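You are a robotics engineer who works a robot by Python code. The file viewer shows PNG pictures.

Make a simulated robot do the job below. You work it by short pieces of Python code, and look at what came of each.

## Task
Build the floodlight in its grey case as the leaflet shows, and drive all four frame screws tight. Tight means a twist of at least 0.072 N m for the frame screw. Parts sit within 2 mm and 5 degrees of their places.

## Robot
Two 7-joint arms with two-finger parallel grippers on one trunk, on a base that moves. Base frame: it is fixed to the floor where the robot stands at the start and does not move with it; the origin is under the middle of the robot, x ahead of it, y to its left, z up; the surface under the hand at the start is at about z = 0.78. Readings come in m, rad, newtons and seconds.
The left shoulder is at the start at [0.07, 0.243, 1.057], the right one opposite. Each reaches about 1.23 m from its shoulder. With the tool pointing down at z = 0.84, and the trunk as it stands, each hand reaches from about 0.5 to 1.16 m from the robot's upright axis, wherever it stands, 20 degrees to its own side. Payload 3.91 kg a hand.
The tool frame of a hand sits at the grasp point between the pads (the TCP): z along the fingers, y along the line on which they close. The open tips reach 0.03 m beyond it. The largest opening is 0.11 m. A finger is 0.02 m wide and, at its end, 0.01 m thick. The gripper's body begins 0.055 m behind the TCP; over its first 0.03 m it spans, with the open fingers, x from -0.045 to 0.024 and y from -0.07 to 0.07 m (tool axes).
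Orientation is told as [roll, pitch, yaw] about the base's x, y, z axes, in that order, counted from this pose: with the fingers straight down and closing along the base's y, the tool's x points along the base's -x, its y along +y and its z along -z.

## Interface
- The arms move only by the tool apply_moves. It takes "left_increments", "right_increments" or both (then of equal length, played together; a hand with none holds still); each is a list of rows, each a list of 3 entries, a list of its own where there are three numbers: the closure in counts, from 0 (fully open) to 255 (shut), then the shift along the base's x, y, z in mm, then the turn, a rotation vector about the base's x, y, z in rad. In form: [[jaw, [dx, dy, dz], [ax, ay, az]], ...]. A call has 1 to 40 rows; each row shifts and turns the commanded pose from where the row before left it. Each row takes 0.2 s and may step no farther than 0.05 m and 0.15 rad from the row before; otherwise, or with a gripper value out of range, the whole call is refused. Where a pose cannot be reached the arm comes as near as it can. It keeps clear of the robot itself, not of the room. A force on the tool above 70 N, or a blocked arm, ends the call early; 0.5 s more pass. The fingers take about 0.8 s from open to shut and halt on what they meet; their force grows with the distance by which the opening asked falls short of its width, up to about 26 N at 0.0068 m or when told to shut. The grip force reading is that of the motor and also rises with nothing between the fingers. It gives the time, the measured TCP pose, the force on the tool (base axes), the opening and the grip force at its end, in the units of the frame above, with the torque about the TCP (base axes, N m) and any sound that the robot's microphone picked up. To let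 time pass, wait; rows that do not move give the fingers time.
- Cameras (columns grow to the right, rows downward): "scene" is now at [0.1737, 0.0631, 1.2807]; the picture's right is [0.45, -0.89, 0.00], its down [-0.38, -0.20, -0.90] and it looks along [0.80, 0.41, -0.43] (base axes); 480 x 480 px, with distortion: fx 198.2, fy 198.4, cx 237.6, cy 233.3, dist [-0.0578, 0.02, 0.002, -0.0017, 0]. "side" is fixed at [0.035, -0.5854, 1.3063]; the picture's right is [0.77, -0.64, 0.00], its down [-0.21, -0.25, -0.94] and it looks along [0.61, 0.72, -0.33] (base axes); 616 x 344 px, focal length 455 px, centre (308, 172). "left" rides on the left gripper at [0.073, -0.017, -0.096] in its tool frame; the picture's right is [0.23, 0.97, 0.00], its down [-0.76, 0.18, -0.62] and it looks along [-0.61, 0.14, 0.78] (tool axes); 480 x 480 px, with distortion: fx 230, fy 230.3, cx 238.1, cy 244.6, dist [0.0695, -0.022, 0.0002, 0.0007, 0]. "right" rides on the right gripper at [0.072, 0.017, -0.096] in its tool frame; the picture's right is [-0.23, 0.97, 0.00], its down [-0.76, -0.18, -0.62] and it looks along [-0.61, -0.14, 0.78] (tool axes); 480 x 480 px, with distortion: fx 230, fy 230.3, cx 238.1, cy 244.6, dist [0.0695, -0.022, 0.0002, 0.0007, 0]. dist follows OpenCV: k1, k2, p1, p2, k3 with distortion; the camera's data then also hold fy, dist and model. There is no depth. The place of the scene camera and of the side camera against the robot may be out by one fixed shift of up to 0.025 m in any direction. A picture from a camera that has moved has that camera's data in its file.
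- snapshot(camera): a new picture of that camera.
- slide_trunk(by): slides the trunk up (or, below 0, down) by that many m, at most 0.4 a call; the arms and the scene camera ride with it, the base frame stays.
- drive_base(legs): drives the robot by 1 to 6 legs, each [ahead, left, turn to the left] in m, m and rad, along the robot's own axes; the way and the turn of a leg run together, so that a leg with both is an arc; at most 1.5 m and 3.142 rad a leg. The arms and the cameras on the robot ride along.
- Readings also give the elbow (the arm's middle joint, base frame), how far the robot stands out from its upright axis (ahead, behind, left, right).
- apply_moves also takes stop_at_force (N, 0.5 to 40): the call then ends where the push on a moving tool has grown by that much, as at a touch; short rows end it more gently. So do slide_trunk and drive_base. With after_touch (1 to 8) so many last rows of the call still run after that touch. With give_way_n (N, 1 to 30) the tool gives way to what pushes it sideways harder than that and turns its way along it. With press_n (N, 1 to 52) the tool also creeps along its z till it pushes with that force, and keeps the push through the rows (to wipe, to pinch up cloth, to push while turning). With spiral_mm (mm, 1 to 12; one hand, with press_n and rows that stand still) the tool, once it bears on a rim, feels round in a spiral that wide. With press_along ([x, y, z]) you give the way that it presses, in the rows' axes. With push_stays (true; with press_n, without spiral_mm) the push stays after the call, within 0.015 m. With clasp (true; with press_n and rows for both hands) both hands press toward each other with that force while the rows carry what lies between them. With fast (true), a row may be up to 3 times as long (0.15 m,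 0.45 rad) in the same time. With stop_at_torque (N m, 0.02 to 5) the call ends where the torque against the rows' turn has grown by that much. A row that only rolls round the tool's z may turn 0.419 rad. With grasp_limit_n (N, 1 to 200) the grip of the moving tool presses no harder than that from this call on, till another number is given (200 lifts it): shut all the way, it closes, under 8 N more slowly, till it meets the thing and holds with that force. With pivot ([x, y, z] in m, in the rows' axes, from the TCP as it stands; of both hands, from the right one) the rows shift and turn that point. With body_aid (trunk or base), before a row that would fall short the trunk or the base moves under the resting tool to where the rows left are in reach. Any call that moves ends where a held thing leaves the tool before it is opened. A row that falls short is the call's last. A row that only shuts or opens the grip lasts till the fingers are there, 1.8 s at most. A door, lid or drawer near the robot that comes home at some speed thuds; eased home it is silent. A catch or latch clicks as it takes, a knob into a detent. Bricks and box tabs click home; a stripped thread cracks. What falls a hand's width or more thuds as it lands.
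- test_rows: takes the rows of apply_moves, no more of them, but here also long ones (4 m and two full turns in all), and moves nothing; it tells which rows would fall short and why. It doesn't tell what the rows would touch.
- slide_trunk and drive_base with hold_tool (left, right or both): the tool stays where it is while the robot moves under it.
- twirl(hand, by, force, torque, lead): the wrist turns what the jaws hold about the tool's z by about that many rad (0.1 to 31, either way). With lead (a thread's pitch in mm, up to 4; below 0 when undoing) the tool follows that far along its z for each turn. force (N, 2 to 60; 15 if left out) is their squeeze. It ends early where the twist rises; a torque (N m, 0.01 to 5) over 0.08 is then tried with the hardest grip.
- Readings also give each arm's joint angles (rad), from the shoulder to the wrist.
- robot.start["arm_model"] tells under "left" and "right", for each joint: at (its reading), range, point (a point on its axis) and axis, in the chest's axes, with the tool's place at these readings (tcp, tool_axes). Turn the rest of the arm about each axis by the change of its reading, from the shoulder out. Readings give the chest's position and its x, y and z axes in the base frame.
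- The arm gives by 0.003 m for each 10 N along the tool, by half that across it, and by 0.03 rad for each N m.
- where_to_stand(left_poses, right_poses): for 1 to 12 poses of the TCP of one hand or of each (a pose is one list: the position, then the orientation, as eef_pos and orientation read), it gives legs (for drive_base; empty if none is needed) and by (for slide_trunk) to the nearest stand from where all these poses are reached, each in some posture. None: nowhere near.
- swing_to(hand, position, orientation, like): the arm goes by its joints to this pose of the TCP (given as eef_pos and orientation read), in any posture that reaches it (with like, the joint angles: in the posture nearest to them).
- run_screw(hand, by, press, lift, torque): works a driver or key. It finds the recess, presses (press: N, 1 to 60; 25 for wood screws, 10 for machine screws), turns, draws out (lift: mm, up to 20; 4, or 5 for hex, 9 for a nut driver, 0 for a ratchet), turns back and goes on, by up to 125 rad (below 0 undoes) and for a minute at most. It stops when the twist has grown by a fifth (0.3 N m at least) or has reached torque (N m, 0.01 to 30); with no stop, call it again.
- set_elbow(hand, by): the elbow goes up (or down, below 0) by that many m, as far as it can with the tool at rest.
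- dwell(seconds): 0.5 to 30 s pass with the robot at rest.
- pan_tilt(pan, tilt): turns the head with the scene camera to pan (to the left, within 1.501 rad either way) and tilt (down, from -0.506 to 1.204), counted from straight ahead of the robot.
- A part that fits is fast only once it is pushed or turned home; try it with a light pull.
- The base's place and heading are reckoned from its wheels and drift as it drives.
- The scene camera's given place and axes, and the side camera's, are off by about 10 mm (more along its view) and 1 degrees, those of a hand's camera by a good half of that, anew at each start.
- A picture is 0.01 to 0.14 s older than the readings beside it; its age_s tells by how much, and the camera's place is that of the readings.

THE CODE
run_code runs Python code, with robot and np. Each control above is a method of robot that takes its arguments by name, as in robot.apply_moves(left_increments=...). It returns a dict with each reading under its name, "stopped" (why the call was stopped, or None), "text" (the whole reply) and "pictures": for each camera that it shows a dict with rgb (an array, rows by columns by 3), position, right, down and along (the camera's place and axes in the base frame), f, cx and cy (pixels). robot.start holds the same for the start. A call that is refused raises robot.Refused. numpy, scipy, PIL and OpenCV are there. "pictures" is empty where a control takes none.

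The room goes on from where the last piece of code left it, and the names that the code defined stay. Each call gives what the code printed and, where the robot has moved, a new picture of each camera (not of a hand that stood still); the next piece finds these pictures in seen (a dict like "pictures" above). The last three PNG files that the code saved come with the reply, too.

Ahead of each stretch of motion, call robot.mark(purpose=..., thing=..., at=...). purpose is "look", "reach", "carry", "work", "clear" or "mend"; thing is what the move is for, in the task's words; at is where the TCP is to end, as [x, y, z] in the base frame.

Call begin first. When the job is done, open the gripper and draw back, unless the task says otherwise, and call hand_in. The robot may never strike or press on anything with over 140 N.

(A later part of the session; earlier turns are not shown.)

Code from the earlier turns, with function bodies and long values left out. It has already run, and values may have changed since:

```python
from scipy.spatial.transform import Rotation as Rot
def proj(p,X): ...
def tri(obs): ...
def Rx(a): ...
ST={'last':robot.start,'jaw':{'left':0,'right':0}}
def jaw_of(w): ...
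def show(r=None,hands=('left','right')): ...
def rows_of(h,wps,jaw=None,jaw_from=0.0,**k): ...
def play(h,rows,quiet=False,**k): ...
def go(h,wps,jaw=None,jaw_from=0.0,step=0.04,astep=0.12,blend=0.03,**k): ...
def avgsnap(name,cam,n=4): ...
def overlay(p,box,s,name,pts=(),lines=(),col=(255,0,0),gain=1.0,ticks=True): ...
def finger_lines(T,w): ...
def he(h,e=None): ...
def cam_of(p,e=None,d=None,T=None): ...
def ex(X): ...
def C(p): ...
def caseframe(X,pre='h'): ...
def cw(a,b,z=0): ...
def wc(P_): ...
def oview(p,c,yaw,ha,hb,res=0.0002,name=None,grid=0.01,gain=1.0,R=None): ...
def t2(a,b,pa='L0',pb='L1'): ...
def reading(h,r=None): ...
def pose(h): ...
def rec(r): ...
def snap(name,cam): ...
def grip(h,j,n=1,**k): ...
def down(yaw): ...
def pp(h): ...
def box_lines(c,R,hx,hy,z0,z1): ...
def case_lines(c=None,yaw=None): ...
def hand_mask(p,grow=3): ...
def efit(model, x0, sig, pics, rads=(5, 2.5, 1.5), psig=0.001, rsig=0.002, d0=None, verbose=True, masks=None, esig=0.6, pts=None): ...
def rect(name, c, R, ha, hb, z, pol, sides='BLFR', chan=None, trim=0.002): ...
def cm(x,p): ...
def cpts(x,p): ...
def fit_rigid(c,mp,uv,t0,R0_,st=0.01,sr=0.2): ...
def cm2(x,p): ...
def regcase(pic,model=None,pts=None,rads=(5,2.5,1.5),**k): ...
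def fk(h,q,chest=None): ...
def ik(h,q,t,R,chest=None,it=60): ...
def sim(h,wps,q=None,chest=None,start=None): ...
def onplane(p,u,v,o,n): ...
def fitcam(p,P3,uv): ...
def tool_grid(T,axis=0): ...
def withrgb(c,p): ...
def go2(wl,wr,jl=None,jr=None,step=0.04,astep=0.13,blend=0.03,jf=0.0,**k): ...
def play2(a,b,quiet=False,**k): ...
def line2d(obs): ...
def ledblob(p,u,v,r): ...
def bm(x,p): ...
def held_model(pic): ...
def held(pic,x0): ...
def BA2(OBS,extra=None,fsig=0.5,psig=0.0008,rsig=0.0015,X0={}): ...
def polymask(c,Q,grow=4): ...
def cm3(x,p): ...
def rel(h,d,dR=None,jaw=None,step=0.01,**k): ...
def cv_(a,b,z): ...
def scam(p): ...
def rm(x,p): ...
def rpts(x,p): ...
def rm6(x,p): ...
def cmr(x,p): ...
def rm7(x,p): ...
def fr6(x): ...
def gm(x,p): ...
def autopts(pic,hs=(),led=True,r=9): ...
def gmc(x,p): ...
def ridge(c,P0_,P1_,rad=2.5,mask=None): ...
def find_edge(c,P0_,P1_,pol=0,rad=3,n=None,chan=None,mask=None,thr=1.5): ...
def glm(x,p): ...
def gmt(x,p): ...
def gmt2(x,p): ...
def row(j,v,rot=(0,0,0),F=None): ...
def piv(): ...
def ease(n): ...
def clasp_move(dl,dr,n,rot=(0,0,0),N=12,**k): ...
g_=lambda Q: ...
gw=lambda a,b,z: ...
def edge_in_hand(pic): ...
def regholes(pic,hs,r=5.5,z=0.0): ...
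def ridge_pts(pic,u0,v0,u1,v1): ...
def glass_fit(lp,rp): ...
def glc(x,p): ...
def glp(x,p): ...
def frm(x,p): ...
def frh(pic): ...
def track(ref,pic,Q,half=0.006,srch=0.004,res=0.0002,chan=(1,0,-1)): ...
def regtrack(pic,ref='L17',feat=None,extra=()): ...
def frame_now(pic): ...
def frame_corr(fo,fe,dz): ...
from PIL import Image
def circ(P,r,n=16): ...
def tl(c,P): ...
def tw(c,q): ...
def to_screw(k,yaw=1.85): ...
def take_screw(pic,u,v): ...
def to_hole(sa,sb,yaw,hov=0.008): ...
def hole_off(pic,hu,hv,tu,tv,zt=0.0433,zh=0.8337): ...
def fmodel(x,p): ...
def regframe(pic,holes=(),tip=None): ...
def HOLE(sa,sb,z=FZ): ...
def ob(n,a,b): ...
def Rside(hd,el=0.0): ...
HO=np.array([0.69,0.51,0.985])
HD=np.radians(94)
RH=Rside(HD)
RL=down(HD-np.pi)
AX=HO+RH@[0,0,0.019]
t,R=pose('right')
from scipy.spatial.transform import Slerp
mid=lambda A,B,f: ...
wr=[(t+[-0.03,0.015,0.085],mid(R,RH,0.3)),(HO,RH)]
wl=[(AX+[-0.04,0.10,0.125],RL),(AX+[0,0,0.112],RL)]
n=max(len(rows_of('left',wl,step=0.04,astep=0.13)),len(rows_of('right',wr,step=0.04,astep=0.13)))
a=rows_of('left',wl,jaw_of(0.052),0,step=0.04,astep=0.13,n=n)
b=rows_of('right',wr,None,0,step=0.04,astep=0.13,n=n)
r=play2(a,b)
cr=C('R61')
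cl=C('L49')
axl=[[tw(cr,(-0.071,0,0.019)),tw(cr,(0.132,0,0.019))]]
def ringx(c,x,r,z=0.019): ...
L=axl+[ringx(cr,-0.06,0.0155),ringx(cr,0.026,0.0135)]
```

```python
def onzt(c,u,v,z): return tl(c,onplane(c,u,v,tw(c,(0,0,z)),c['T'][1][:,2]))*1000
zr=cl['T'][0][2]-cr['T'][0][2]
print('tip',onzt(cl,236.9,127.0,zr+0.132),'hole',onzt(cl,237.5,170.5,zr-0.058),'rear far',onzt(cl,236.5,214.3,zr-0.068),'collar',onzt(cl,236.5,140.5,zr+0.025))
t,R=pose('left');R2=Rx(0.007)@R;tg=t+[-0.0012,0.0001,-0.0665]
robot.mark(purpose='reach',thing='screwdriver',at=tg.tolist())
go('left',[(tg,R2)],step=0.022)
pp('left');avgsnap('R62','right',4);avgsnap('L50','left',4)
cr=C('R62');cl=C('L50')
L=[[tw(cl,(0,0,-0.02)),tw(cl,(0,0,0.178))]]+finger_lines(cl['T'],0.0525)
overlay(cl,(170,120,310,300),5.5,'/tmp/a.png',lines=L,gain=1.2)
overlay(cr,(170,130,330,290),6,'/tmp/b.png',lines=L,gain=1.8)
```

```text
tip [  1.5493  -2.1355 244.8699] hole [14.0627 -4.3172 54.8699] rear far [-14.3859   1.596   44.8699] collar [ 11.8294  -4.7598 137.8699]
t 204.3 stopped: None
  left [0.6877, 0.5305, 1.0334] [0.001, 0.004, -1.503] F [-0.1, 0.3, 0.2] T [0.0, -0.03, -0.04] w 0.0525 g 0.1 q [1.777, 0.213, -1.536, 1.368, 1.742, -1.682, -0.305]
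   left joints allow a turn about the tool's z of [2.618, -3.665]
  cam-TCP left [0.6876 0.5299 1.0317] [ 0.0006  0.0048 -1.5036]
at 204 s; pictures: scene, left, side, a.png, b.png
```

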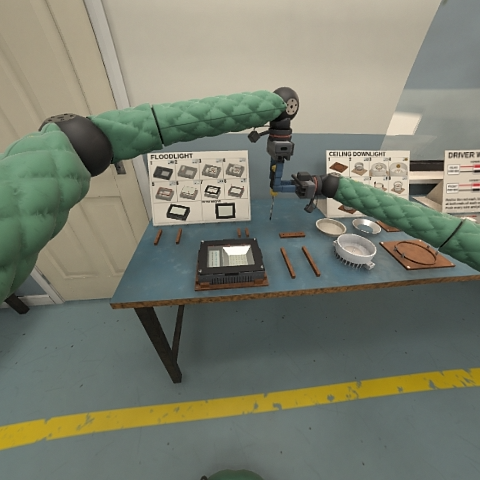

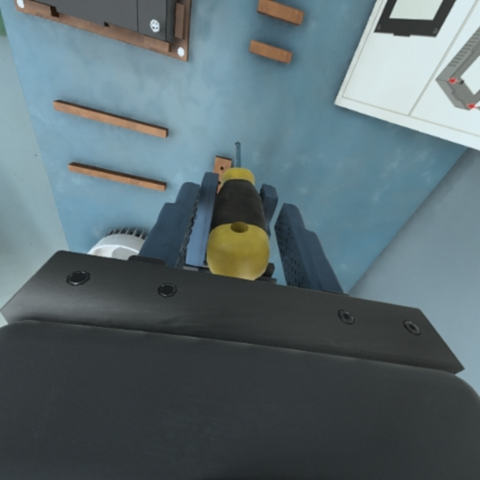

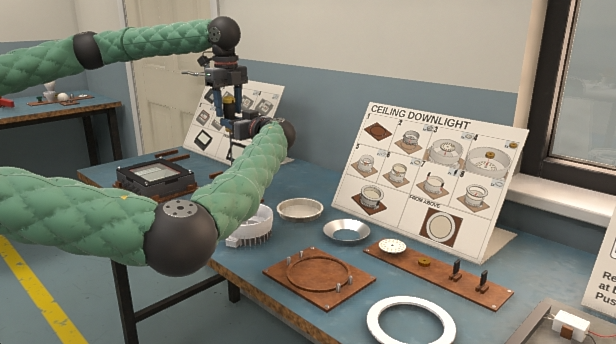

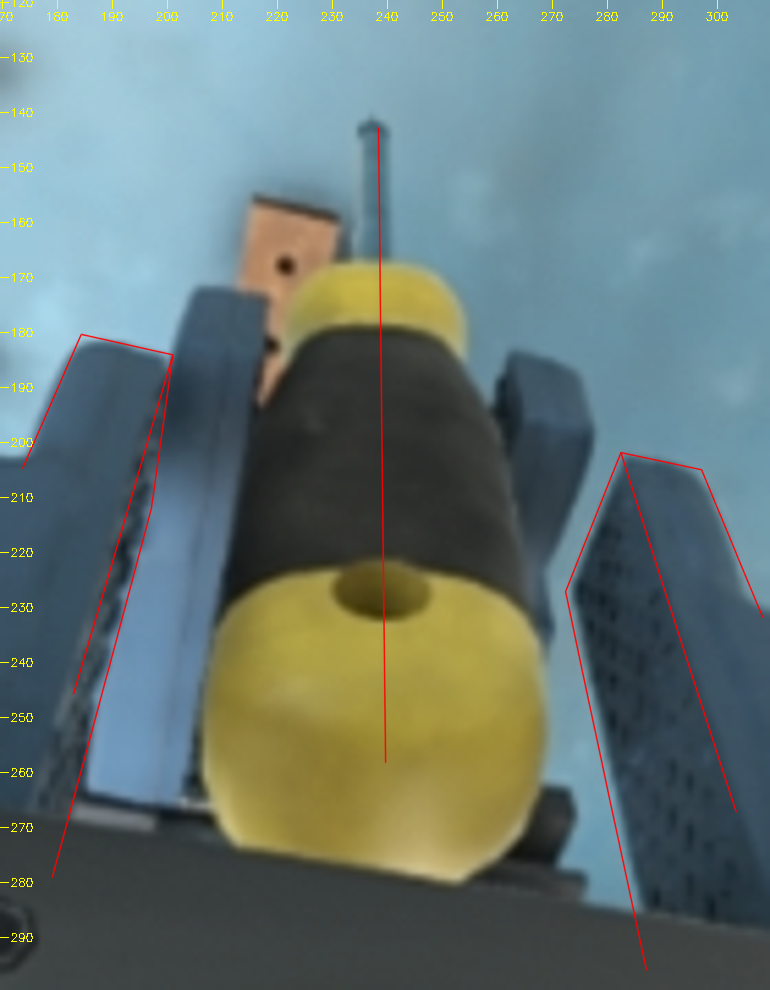

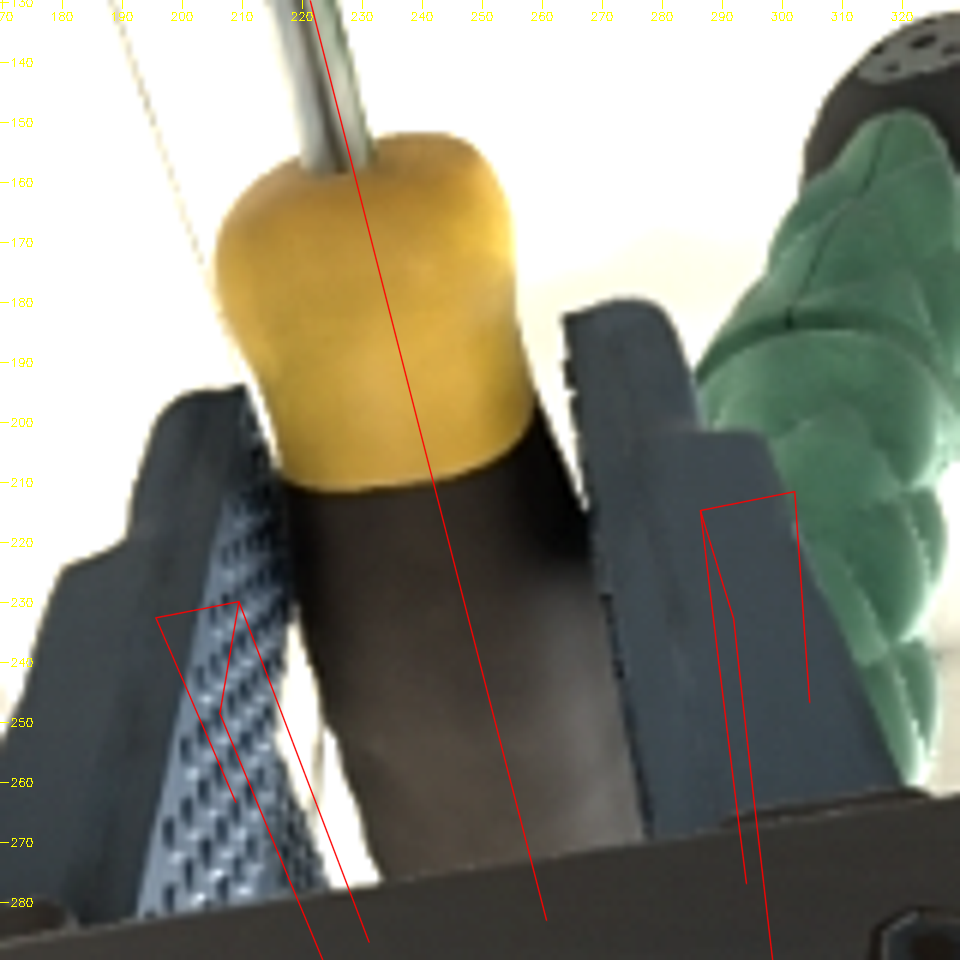

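```python
zr=cl['T'][0][2]-cr['T'][0][2]
print('tip',onzt(cl,237.4,142.2,zr+0.132),'hole',onzt(cl,239,226.8,zr-0.058),'collar',onzt(cl,238,167,zr+0.025))
print('hole tri',tl(cl,tri([(C('L49'),237.5,170.5),(cl,239,226.8)])[0])*1000)
r=grip('left',255);show(r)
if 0.027<r['left_width']<0.035:
    HOL=pose('left');HOR=pose('right')
    robot.mark(purpose='clear',thing='screwdriver',at=(HO+[0,-0.08,0]).tolist())
    r=grip('right',jaw_of(0.052));show(r)
avgsnap('R63','right',4);avgsnap('L51','left',4)
cr=C('R63');cl=C('L51')
L=[[tw(cl,(0,0,-0.02)),tw(cl,(0,0,0.178))]]
overlay(cl,(170,120,310,300),5.5,'/tmp/a.png',lines=L,gain=1.2)
overlay(cr,(130,0,330,290),3.4,'/tmp/b.png',lines=L,gain=1.3)
```

```text
tip [  0.2033  -1.1248 178.2096] hole [ 12.3345  -3.2074 -11.7904] collar [10.7295 -3.1364 71.2096]
hole tri [ 11.6561  -2.3614 -10.4883]
t 205.1 stopped: None
  left [0.6878, 0.5303, 1.0336] [-0.001, 0.006, -1.503] F [-1.4, 0.4, 0.8] T [0.04, 0.01, -0.01] w 0.0331 g 26.1 q [1.777, 0.211, -1.536, 1.367, 1.744, -1.686, -0.307]
   left_mean force [-1.04, 0.18, 0.59]
   right_mean force [0.75, -0.14, -1.77]
   left joints allow a turn about the tool's z of [2.618, -3.665]
t 205.1 stopped: None
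  left [0.6878, 0.5303, 1.0336] [-0.001, 0.006, -1.503] F [-1.4, 0.4, 0.8] T [0.04, 0.01, -0.01] w 0.0331 g 26.1 q [1.777, 0.211, -1.536, 1.367, 1.744, -1.686, -0.307]
  right [0.689, 0.5101, 0.9863] [2.634, -1.561, -0.992] F [2.0, -0.6, -1.5] T [-0.02, 0.05, -0.05] w 0.0307 g 25.6 q [1.295, 0.852, -1.283, 1.588, -0.23, 0.967, 1.658]
   left_mean force [-1.04, 0.18, 0.59]
   right_mean force [0.75, -0.14, -1.77]
   left joints allow a turn about the tool's z of [2.618, -3.665]
t 205.8 stopped: None
  right [0.6882, 0.511, 0.9869] [2.621, -1.561, -0.981] F [0.0, 0.0, 0.0] T [-0.01, 0.02, 0.0] w 0.0527 g 0.1 q [1.295, 0.852, -1.283, 1.592, -0.229, 0.965, 1.658]
   left_mean force [-0.54, 0.09, 0.87]
   right_mean force [0.82, -0.22, -0.88]
   right joints allow a turn about the tool's z of [2.094, -5.236]
t 205.8 stopped: None
  left [0.6892, 0.5311, 1.0317] [-0.001, 0.006, -1.503] F [0.6, 0.7, 0.3] T [0.01, -0.01, 0.01] w 0.0331 g 26.2 q [1.775, 0.211, -1.536, 1.367, 1.744, -1.684, -0.307]
  right [0.6882, 0.511, 0.9869] [2.621, -1.561, -0.981] F [0.0, 0.0, 0.0] T [-0.01, 0.02, 0.0] w 0.0527 g 0.1 q [1.295, 0.852, -1.283, 1.592, -0.229, 0.965, 1.658]
   left_mean force [-0.54, 0.09, 0.87]
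   right_mean force [0.82, -0.22, -0.88]
   right joints allow a turn about the tool's z of [2.094, -5.236]
at 206 s; pictures: scene, right, left, side, a.png, b.png
```

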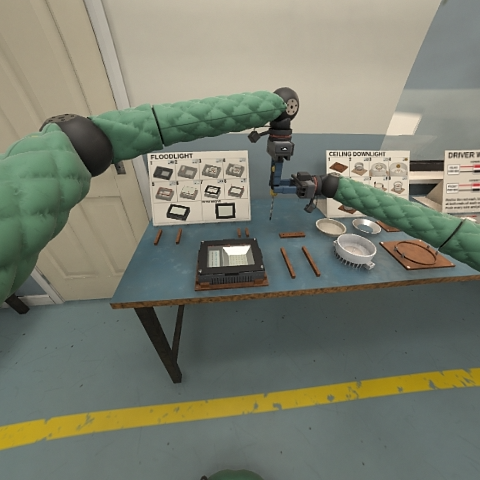

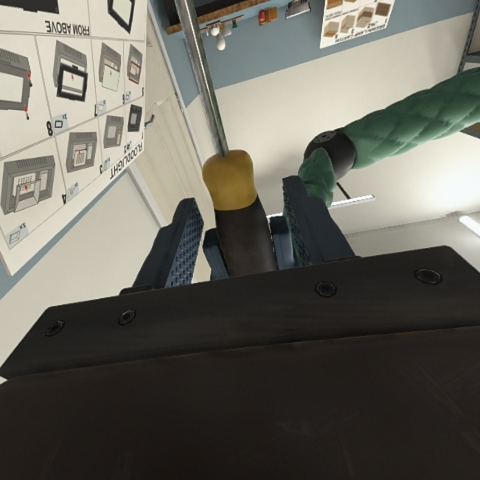

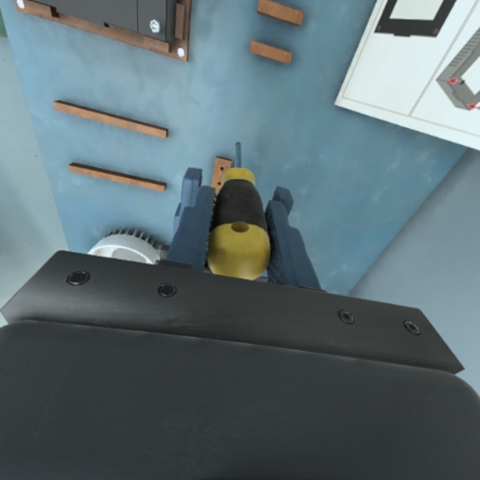

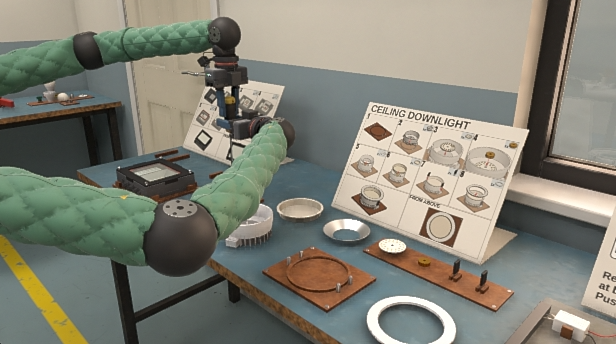

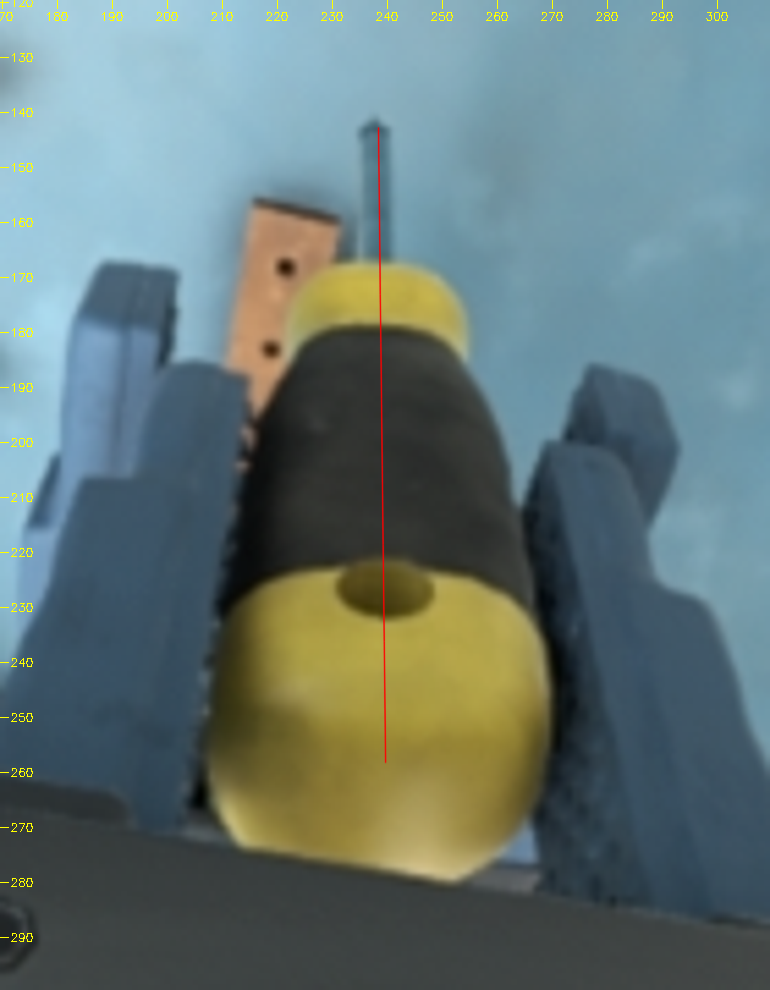

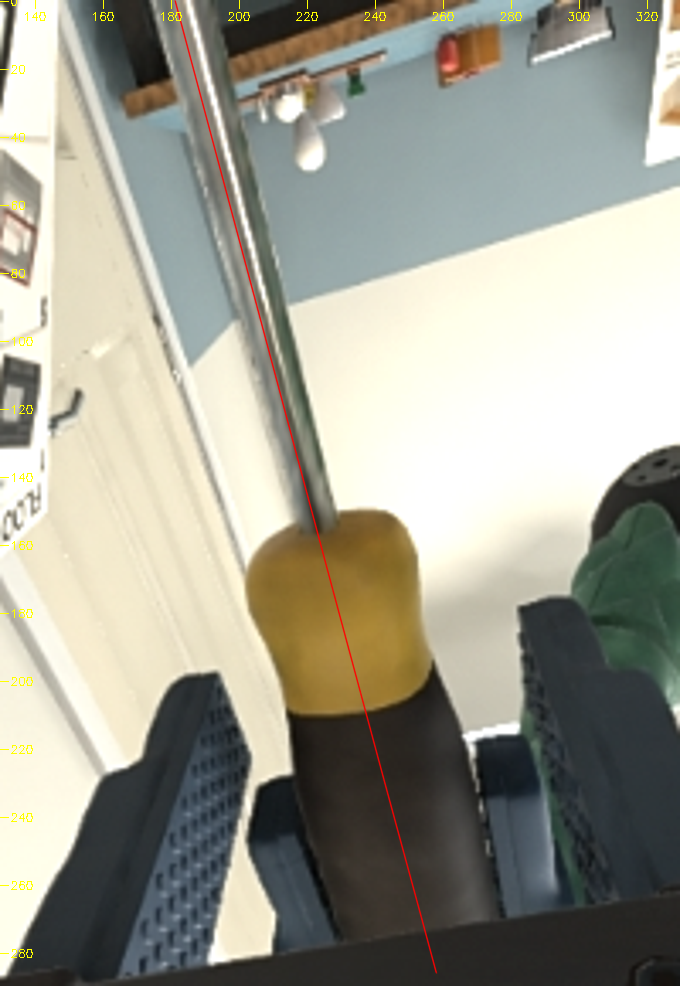

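```python
SH=0.0107
def HEAD(sa,sb): return cw(sa*0.067,sb*0.087,SH)
for P,hd,el in [((0.66,0.45,0.955),94,0.5),((0.63,0.46,0.95),112,0.5),((0.60,0.47,0.94),105,0.45),((0.57,0.47,0.93),100,0.45)]:
    Rr=Rside(np.radians(hd),el);c=cam_of('R63',None,None,(np.array(P),Rr))
    print(P,hd,el,c['position'].round(3),[ (proj(c,HEAD(*s))[0].round(0).tolist(),round(float(np.linalg.norm(HEAD(*s)-c['position'])),2)) for s in [(1,-1),(-1,1),(1,1),(-1,-1)]])
    sim('right',[(HO+[0,-0.05,0],RH),(np.array(P),Rr)])
DT=np.array([0,-0.0006,0.178])
for s in [(1,-1),(-1,1),(1,1),(-1,-1)]:
    sim('left',[(HEAD(*s)+[0,0,0.184],RL)])
```

```text
(0.66, 0.45, 0.955) 94 0.5 [0.653 0.33  0.943] [([292.0, 91.0], 0.3), ([362.0, 116.0], 0.49), ([281.0, 137.0], 0.46), ([440.0, 48.0], 0.34)]
right [0.69  0.46  0.985] q [ 1.29  0.89 -1.28  1.54 -0.22  1.05  1.65] err 0.000/0.000 elbow [0.27 0.02 0.96] wrist [0.7  0.27 0.98]
right [0.66  0.45  0.955] q [ 1.52  0.95 -1.52  1.65 -0.63  1.06  1.91] err 0.000/0.000 elbow [0.26 0.   1.04] wrist [0.67 0.28 1.05]
(0.63, 0.46, 0.95) 112 0.5 [0.661 0.343 0.938] [([222.0, 113.0], 0.28), ([280.0, 143.0], 0.48), ([210.0, 155.0], 0.45), ([337.0, 95.0], 0.34)]
right [0.69  0.46  0.985] q [ 1.29  0.89 -1.28  1.54 -0.22  1.05  1.65] err 0.000/0.000 elbow [0.27 0.02 0.96] wrist [0.7  0.27 0.98]
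right [0.63 0.46 0.95] q [ 1.49  0.89 -1.47  1.6  -0.59  1.33  1.75] err 0.000/0.000 elbow [0.28 0.02 1.02] wrist [0.69 0.31 1.04]
(0.6, 0.47, 0.94) 105 0.45 [0.616 0.351 0.922] [([210.0, 110.0], 0.26), ([290.0, 133.0], 0.45), ([214.0, 148.0], 0.43), ([344.0, 82.0], 0.3)]
right [0.69  0.46  0.985] q [ 1.29  0.89 -1.28  1.54 -0.22  1.05  1.65] err 0.000/0.000 elbow [0.27 0.02 0.96] wrist [0.7  0.27 0.98]
right [0.6  0.47 0.94] q [ 1.46  0.96 -1.47  1.73 -0.57  1.15  1.81] err 0.000/0.000 elbow [ 0.25 -0.    1.02] wrist [0.64 0.3  1.02]
(0.57, 0.47, 0.93) 100 0.45 [0.576 0.35  0.912] [([194.0, 125.0], 0.26), ([291.0, 137.0], 0.44), ([213.0, 155.0], 0.43), ([332.0, 92.0], 0.28)]
right [0.69  0.46  0.985] q [ 1.29  0.89 -1.28  1.54 -0.22  1.05  1.65] err 0.000/0.000 elbow [0.27 0.02 0.96] wrist [0.7  0.27 0.98]
right [0.57 0.47 0.93] q [ 1.45  1.03 -1.49  1.84 -0.6   1.03  1.86] err 0.000/0.000 elbow [ 0.22 -0.03  1.02] wrist [0.6  0.3  1.01]
left [0.588 0.599 1.024] q [ 1.77  0.41 -1.52  1.72  1.77 -1.66 -0.15] err 0.000/0.000 elbow [0.44 1.08 1.16] wrist [0.59 0.6  1.21]
left [0.442 0.764 1.024] q [ 1.79  0.78 -1.48  2.18  1.84 -1.67 -0.05] err 0.000/0.000 elbow [0.35 1.25 1.15] wrist [0.44 0.76 1.21]
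left [0.576 0.773 1.024] q [ 1.77  0.71 -1.52  1.89  1.77 -1.69 -0.28] err 0.000/0.000 elbow [0.37 1.23 1.15] wrist [0.58 0.77 1.21]
left [0.454 0.59  1.024] q [ 1.79  0.43 -1.49  1.99  1.82 -1.64  0.11] err 0.000/0.000 elbow [0.44 1.09 1.17] wrist [0.45 0.59 1.21]
at 206 s; pictures: none, as the robot has not moved
```

```python
OBS=(np.array([0.62,0.465,0.945]),Rside(np.radians(102),0.45))
t,R=pose('left');tr,Rr=pose('right')
tg=HEAD(1,-1)+[0,0,0.007]-RL@DT
robot.mark(purpose='carry',thing='screwdriver',at=tg.tolist())
go2([(t+[-0.002,0.03,0.002],RL),(tg+[0,0,0.008],RL),(tg,RL)],[(tr+[0.003,-0.04,0],Rr),OBS],step=0.03,astep=0.12,blend=0.02)
pp('left');pp('right');avgsnap('R64','right',4);avgsnap('L52','left',4)
def look2(ln,rn,sa,sb):
    cl=C(ln);cr=C(rn);H=HEAD(sa,sb)
    overlay(cl,(218,122,258,162),22,'/tmp/a.png',lines=[circ(H,0.004)],pts=[tw(cl,DT)],gain=1.2)
    uv=proj(cr,H)[0];u,v=int(uv[0]),int(uv[1])
    overlay(cr,(u-20,v-15,u+20,v+25),22,'/tmp/b.png',pts=[H,tw(cl,DT)],gain=1.4)
look2('L52','R64',1,-1)
```

```text
t 208.0 stopped: None
  left [0.5891, 0.5989, 1.0238] [0.003, 0.006, -1.503] F [0.3, 0.0, -0.2] T [-0.01, 0.02, -0.02] w 0.0331 g 26.1 q [1.787, 0.398, -1.529, 1.719, 1.777, -1.665, -0.141]
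  right [0.6202, 0.4635, 0.9472] [-0.008, -1.118, 1.79] F [0.5, 0.8, 0.1] T [-0.02, -0.01, -0.02] w 0.0527 g 0.0 q [1.47, 0.967, -1.463, 1.712, -0.581, 1.134, 1.829]
   left joints allow a turn about the tool's z of [2.793, -3.665]
   right joints allow a turn about the tool's z of [1.745, -5.236]
  cam-TCP left [0.5887 0.5993 1.0239] [ 0.0004  0.0057 -1.5023]
  cam-TCP right [0.6212 0.464  0.9467] [-0.0097 -1.1153  1.789 ]
at 208 s; pictures: scene, right, left, side, a.png, b.png
```

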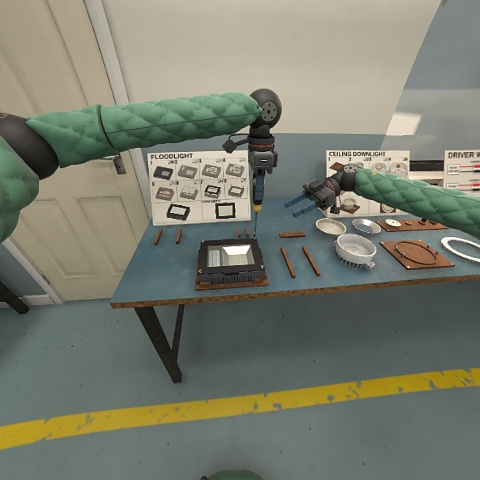

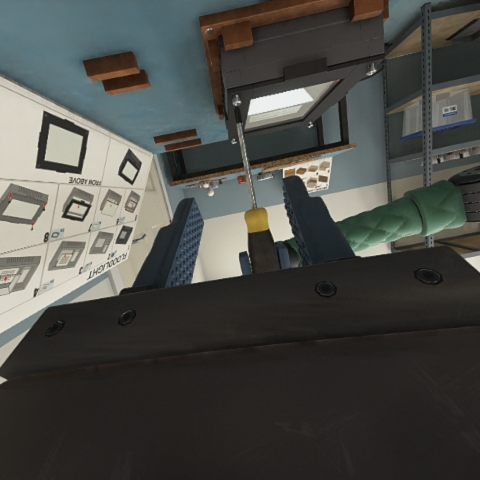

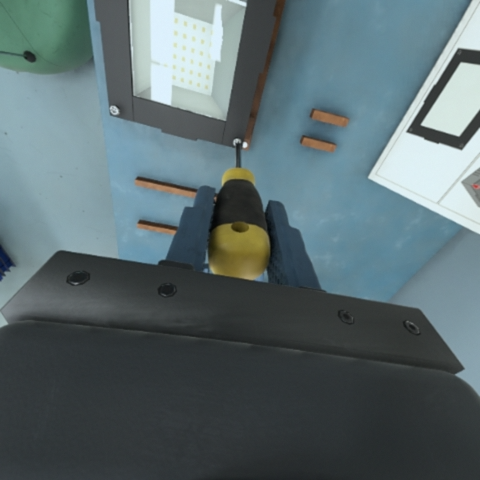

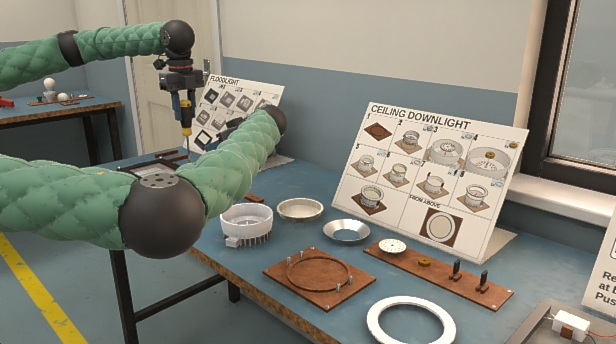

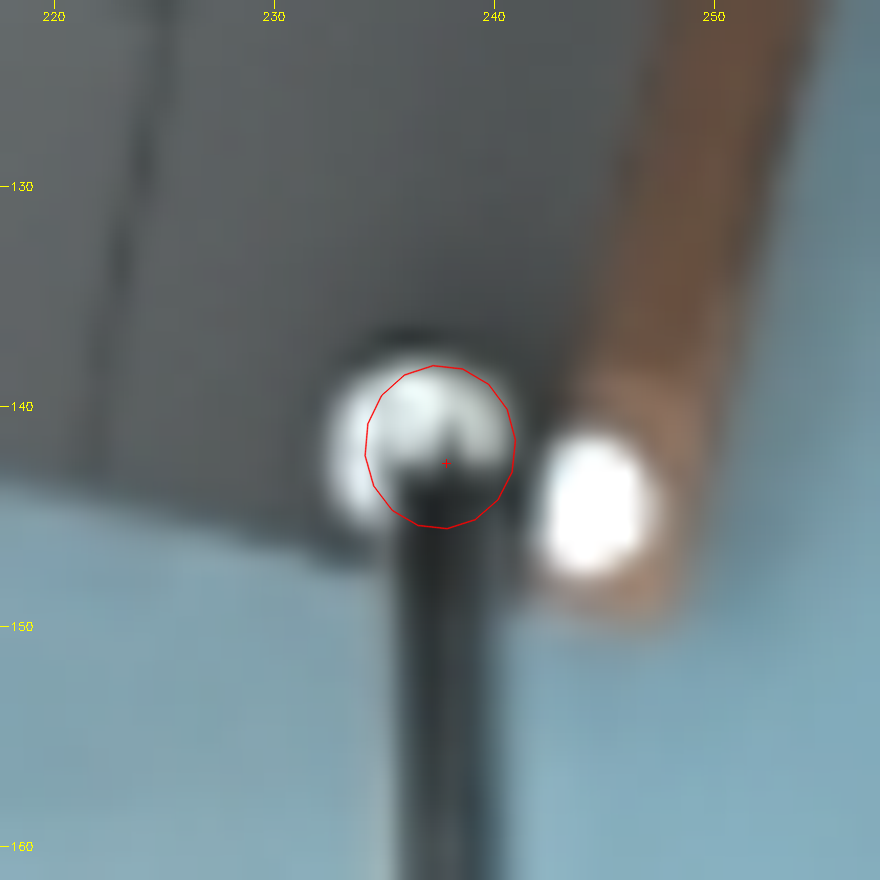

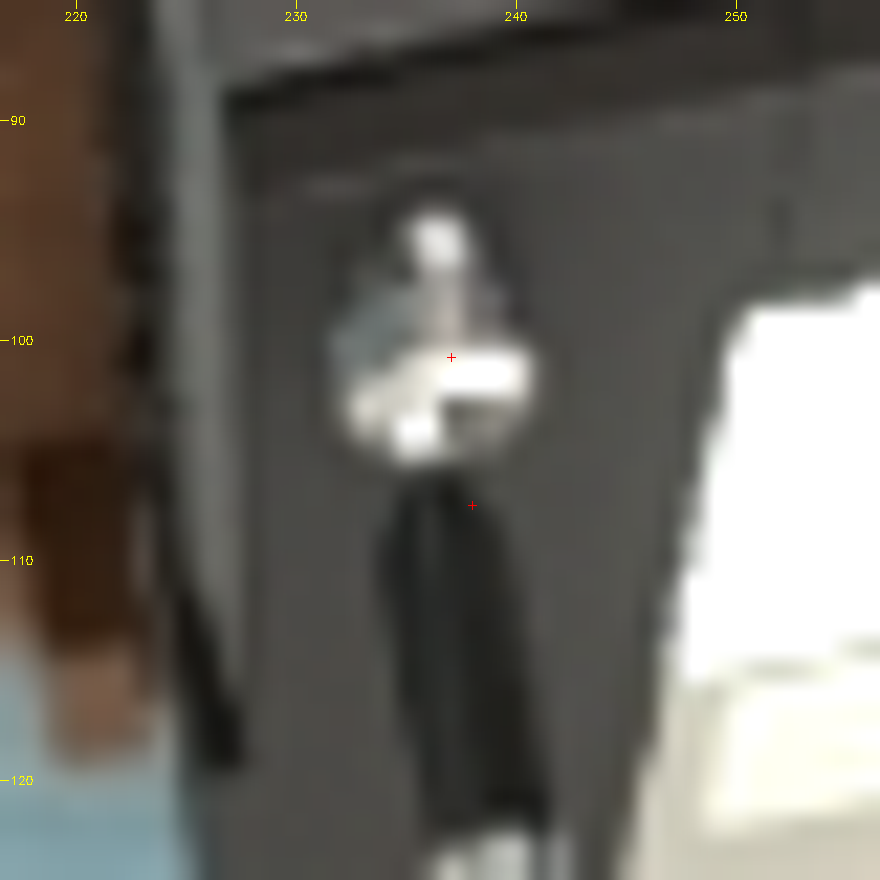

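```python
def rel2(ln,rn,hl,hr,tl2,tr2):
    cl=C(ln);cr=C(rn)
    h=tri([(cl,*hl),(cr,*hr)]);t=tri([(cl,*tl2),(cr,*tr2)])
    print('head',(wc(h[0])*1000).round(1),h[1],'tip in tool',(tl(cl,t[0])*1000).round(1),t[1],'head-tip',((h[0]-t[0])*1000).round(2));return (h[0]-t[0])*1000
d=rel2('L52','R64',(236.5,141.9),(236.5,103.2),(237.8,142.4),(236.1,106.0))
overlay(C('R64'),(210,45,390,150),6,'/tmp/c.png',gain=1.5)
```

```text
head [ 66.8 -86.7  12.5] [array([0.9, 0.1]), array([ 1.1, -0.3])] tip in tool [ -0.2   0.2 179.6] [array([0.7, 0.1]), array([ 0.8, -0.2])] head-tip [-1.12 -0.43 -2.22]
at 208 s; pictures: c.png
```

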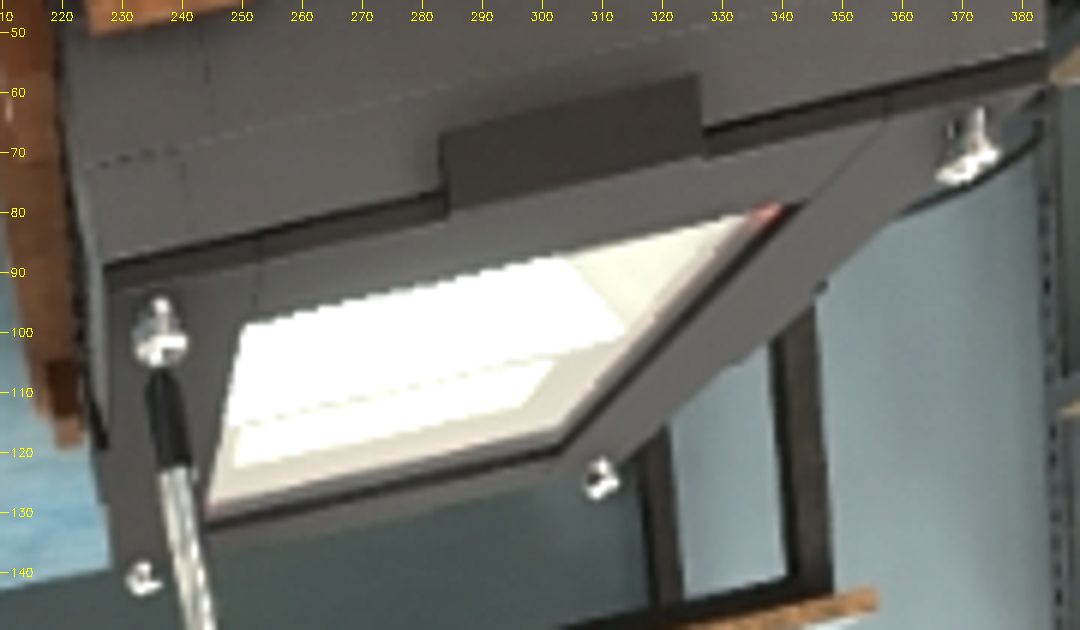

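```python
play('left',[[255,[-1.0,-0.3,2.2],[0,0,0]]])
avgsnap('R65','right',4);avgsnap('L53','left',4)
t,R=pose('left')
robot.mark(purpose='work',thing='frame screw',at=(t-[0,0,0.01]).tolist())
r=robot.run_screw(hand='left',by=60,press=10,lift=4,torque=0.11);print(r['text']);rec(r)
pp('left');avgsnap('R66','right',4);avgsnap('L54','left',4)
ims=[overlay(C(n),(216,85,256,125),16,None,gain=1.4) for n in ('R65','R66')];Image.fromarray(np.concatenate(ims,1)).save('/tmp/a.png')
ims=[overlay(C(n),(218,122,258,162),16,None,gain=1.2) for n in ('L53','L54')];Image.fromarray(np.concatenate(ims,1)).save('/tmp/b.png')
```

```text
t 208.4 stopped: None
  left [0.5879, 0.5997, 1.0282] [0.003, 0.006, -1.503] F [0.9, -0.1, 0.2] T [0.03, -0.01, -0.01] w 0.0331 g 25.5 q [1.791, 0.398, -1.525, 1.719, 1.778, -1.667, -0.14]
   left joints allow a turn about the tool's z of [2.793, -3.665]
time: 265.1
left_eef_pos: [0.5855, 0.5976, 1.0247]
left_orientation: [-0.003, 0.006, 2.717]
left_ft_force: [0.4, 0.4, -0.9]
left_ft_torque: [-0.04, 0.01, -0.02]
left_width: 0.0331
left_grasp_force: 26.0
left_joint angles: [1.653, 0.384, -1.356, 1.73, 1.67, -1.794, -2.176]
left_elbow: [0.4488, 1.0717, 1.1036]
right_eef_pos: [0.6213, 0.4625, 0.9464]
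right_orientation: [-0.008, -1.118, 1.79]
right_ft_force: [0.5, -0.8, 0.1]
right_ft_torque: [0.0, 0.0, 0.03]
right_width: 0.0527
right_grasp_force: 0.0
right_joint angles: [1.47, 0.967, -1.463, 1.712, -0.581, 1.134, 1.829]
right_elbow: [0.2433, 0.0048, 1.0245]
trunk travel left (down, up): [-0.501, 0.439]
robot x, y, heading: [-0.1423, 0.6813, -0.024]
stands out: [0.877, 0.27, 0.49, 0.757]
chest position: [-0.1336, 0.6736, 1.0563]
chest axes: [[0.9995, -0.0282, -0.0106], [0.0282, 0.9996, 0.0026], [0.0105, -0.0029, 0.9999]]
head pan, tilt: [-0.002, 0.602]
turned: 9.879
  cam-TCP left [0.5859 0.5978 1.0243] [-0.0032  0.0074  2.7156]
at 265 s; pictures: scene, left, side, a.png, b.png
```

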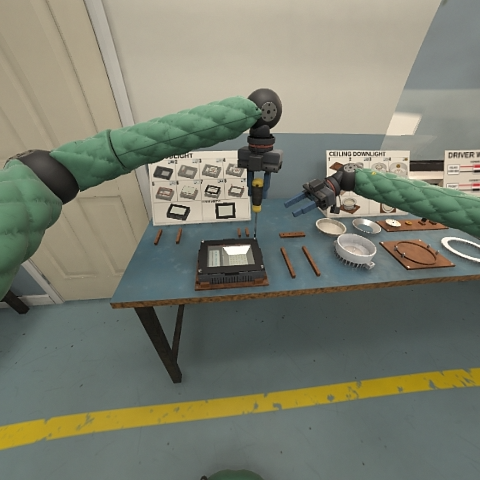

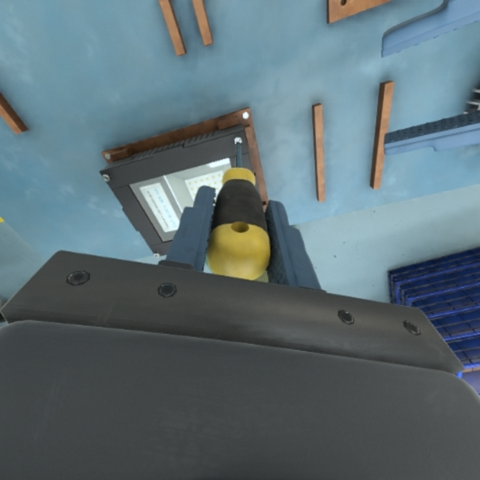

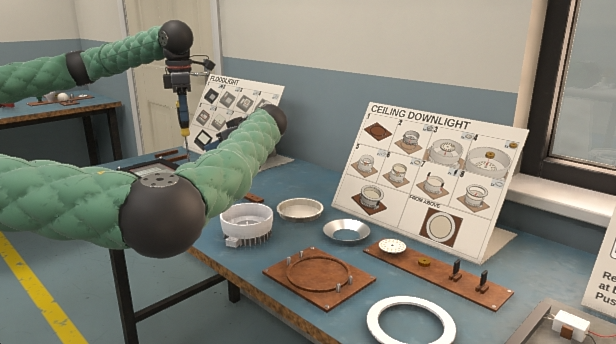

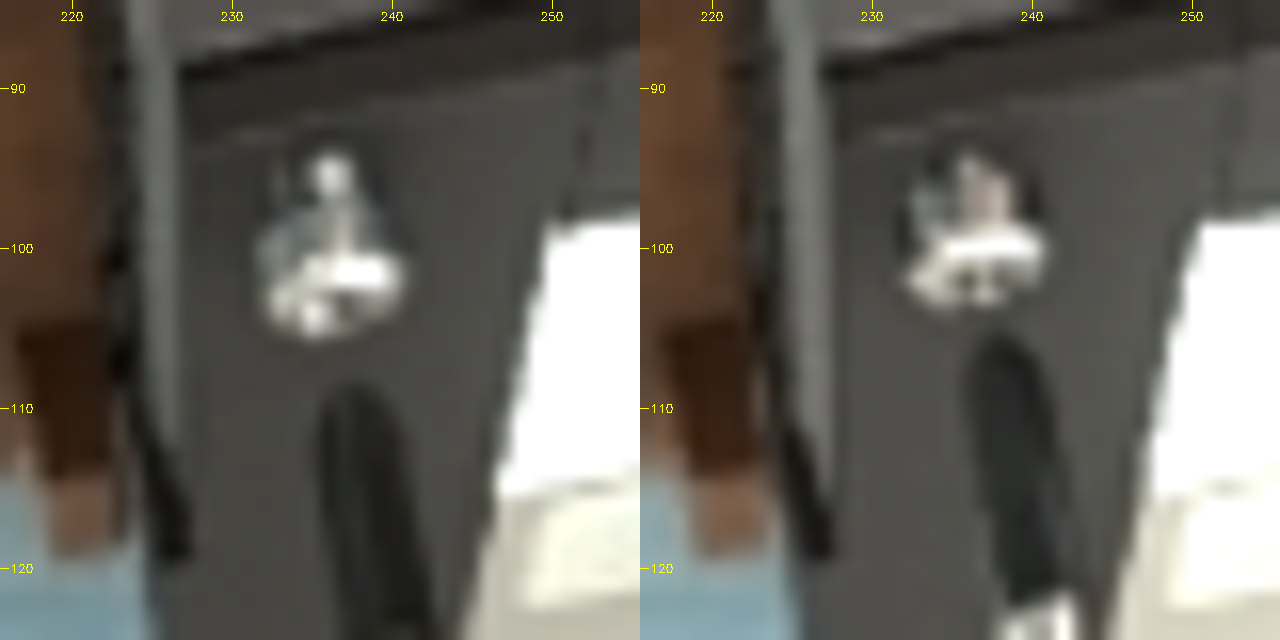

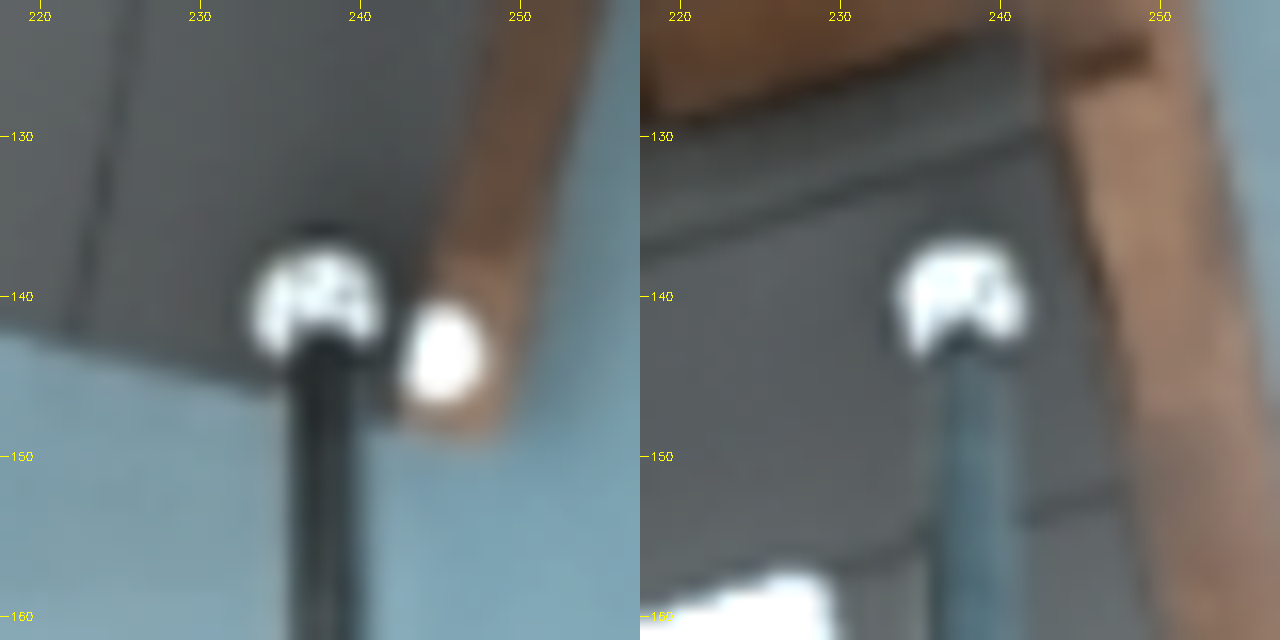

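```python
print({k:v for k,v in r.items() if k not in robot.start}, r['stopped'])
d=rel2('L54','R66',(237.4,140.4),(236.3,101.8),(237.8,142.4),(237.7,105.3))
d=rel2('L53','R65',(237.2,140.9),(236.5,103.2),(237.8,142.4),(237.4,108.3))
```

```text
{'turned': 9.879} None
head [ 68.  -87.9  11. ] [array([-0.1, -0.5]), array([0.6, 0. ])] tip in tool [  0.3  -0.9 180.5] [array([-0.2, -0.8]), array([0.9, 0. ])] head-tip [ 1.04  0.18 -3.35]
head [ 66.5 -87.1  12.5] [array([1.3, 0.2]), array([ 1.5, -0.5])] tip in tool [ -0.2   0.7 179.7] [array([1. , 0.1]), array([ 1.2, -0.4])] head-tip [-0.41  0.26 -4.65]
at 265 s; pictures: none, as the robot has not moved
```

```python
NP=[100]
def drive(sa,sb,torque=0.11,by=60,press=10):
    t,R=pose('left');t0=ST['last']['time']
    robot.mark(purpose='work',thing='frame screw',at=(cw(sa*0.067,sb*0.087,0.0073+0.178)).tolist())
    r=robot.run_screw(hand='left',by=by,press=press,lift=4,torque=torque);rec(r)
    print('dt %.1f'%(r['time']-t0));show(r,('left',))
    ex=[l for l in r['text'].split('\n') if l.split(':')[0] not in r];print(ex) if ex else None
    return r
def shots(sa,sb,prev=None):
    NP[0]+=1;ln,rn='L%d'%NP[0],'R%d'%NP[0];avgsnap(rn,'right',5);avgsnap(ln,'left',5);print(ln,rn)
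    uv=proj(C(rn),HEAD(sa,sb))[0];u,v=int(uv[0]),int(uv[1])
    ims=[overlay(C(n),(u-14,v-12,u+14,v+16),20,None,gain=1.4) for n in ([prev] if prev else [])+[rn]]+[overlay(C(ln),(224,128,252,156),20,None,gain=1.1)]
    Image.fromarray(np.concatenate(ims,1)).save('/tmp/a.png');return ln,rn
r=drive(1,-1);ln,rn=shots(1,-1,'R66')
```

```text
dt 47.7
t 312.8 stopped: None
  left [0.5875, 0.5989, 1.0189] [0.0, -0.001, 3.06] F [-0.3, 0.6, -0.5] T [0.0, -0.01, -0.01] w 0.0329 g 26.0 q [1.642, 0.384, -1.351, 1.726, 1.667, -1.799, -1.838]
   turned 15.9
L101 R101
at 313 s; pictures: scene, left, side, a.png
```

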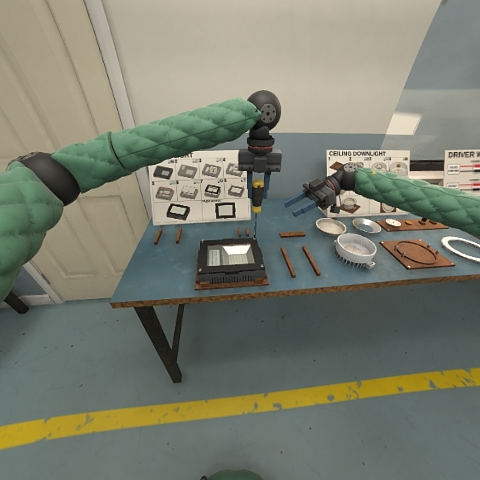

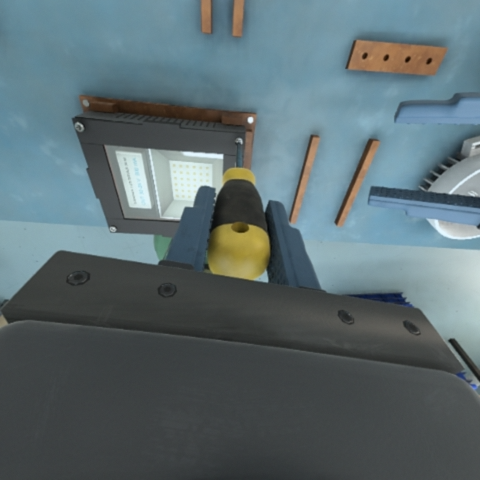

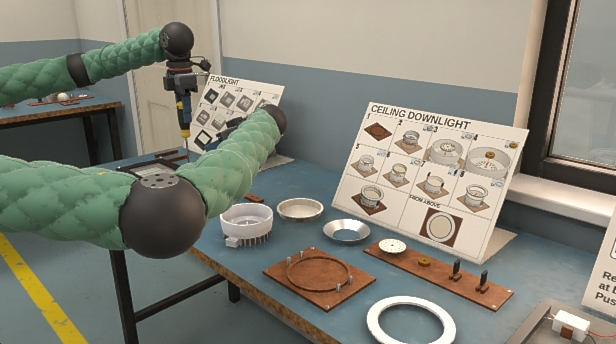

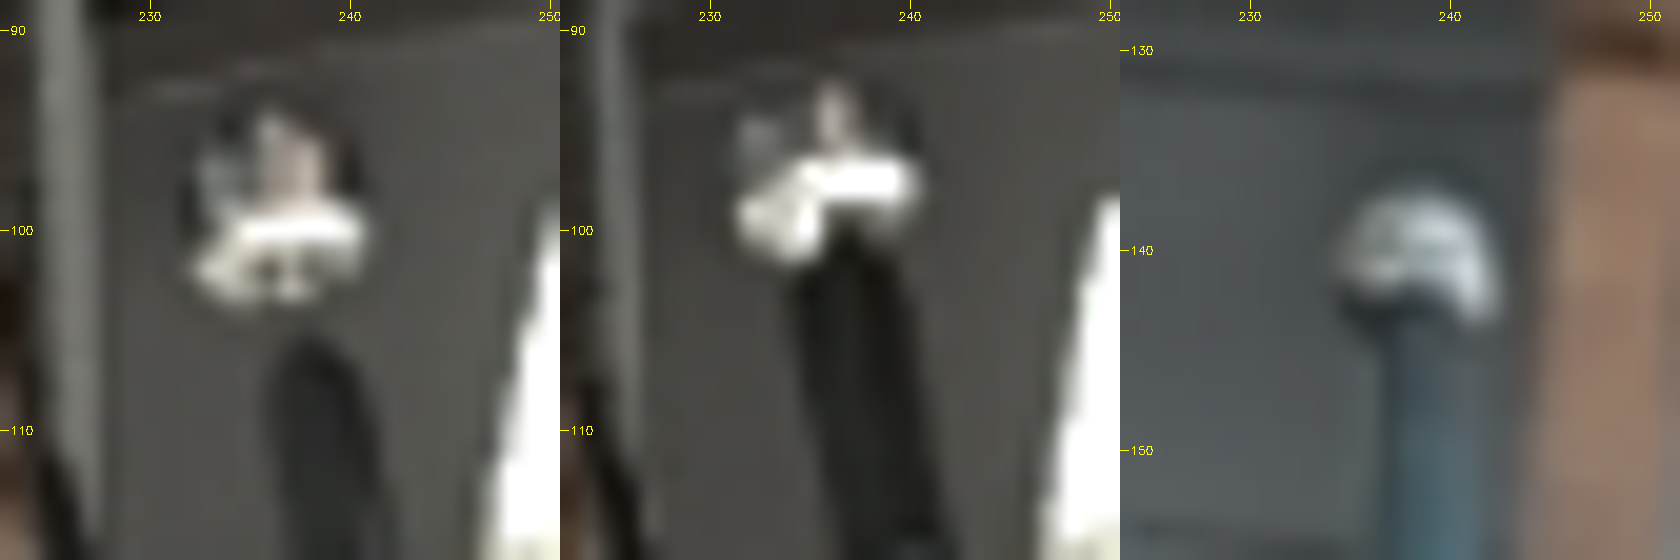

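```python
print(r['text'][-300:])
r=drive(1,-1);print(r['text'][-400:]);ln,rn=shots(1,-1,rn)
```

```text
left (down, up): [-0.499, 0.441]
robot x, y, heading: [-0.1423, 0.6813, -0.024]
stands out: [0.877, 0.27, 0.49, 0.757]
chest position: [-0.1336, 0.6756, 1.0537]
chest axes: [[0.9995, -0.0282, -0.0105], [0.0282, 0.9996, 0.0026], [0.0104, -0.0029, 0.9999]]
head pan, tilt: [-0.002, 0.602]
turned: 15.9
dt 7.2
t 320.0 stopped: the twist has grown
  left [0.5867, 0.5999, 1.0161] [0.002, 0.0, -0.647] F [0.4, -0.3, -0.5] T [-0.06, -0.01, -0.02] w 0.0329 g 25.9 q [1.778, 0.4, -1.527, 1.728, 1.766, -1.66, 0.723]
   turned 0.105
579, 1.136, 1.831]
right_elbow: [0.2442, -0.0009, 1.0253]
trunk travel left (down, up): [-0.499, 0.441]
robot x, y, heading: [-0.1423, 0.6813, -0.024]
stands out: [0.877, 0.27, 0.49, 0.757]
chest position: [-0.1335, 0.6756, 1.0535]
chest axes: [[0.9995, -0.0282, -0.0106], [0.0282, 0.9996, 0.0026], [0.0105, -0.0029, 0.9999]]
head pan, tilt: [-0.002, 0.602]
turned: 0.105
stopped: the twist has grown
L102 R102
at 320 s; pictures: scene, left, side, a.png
```

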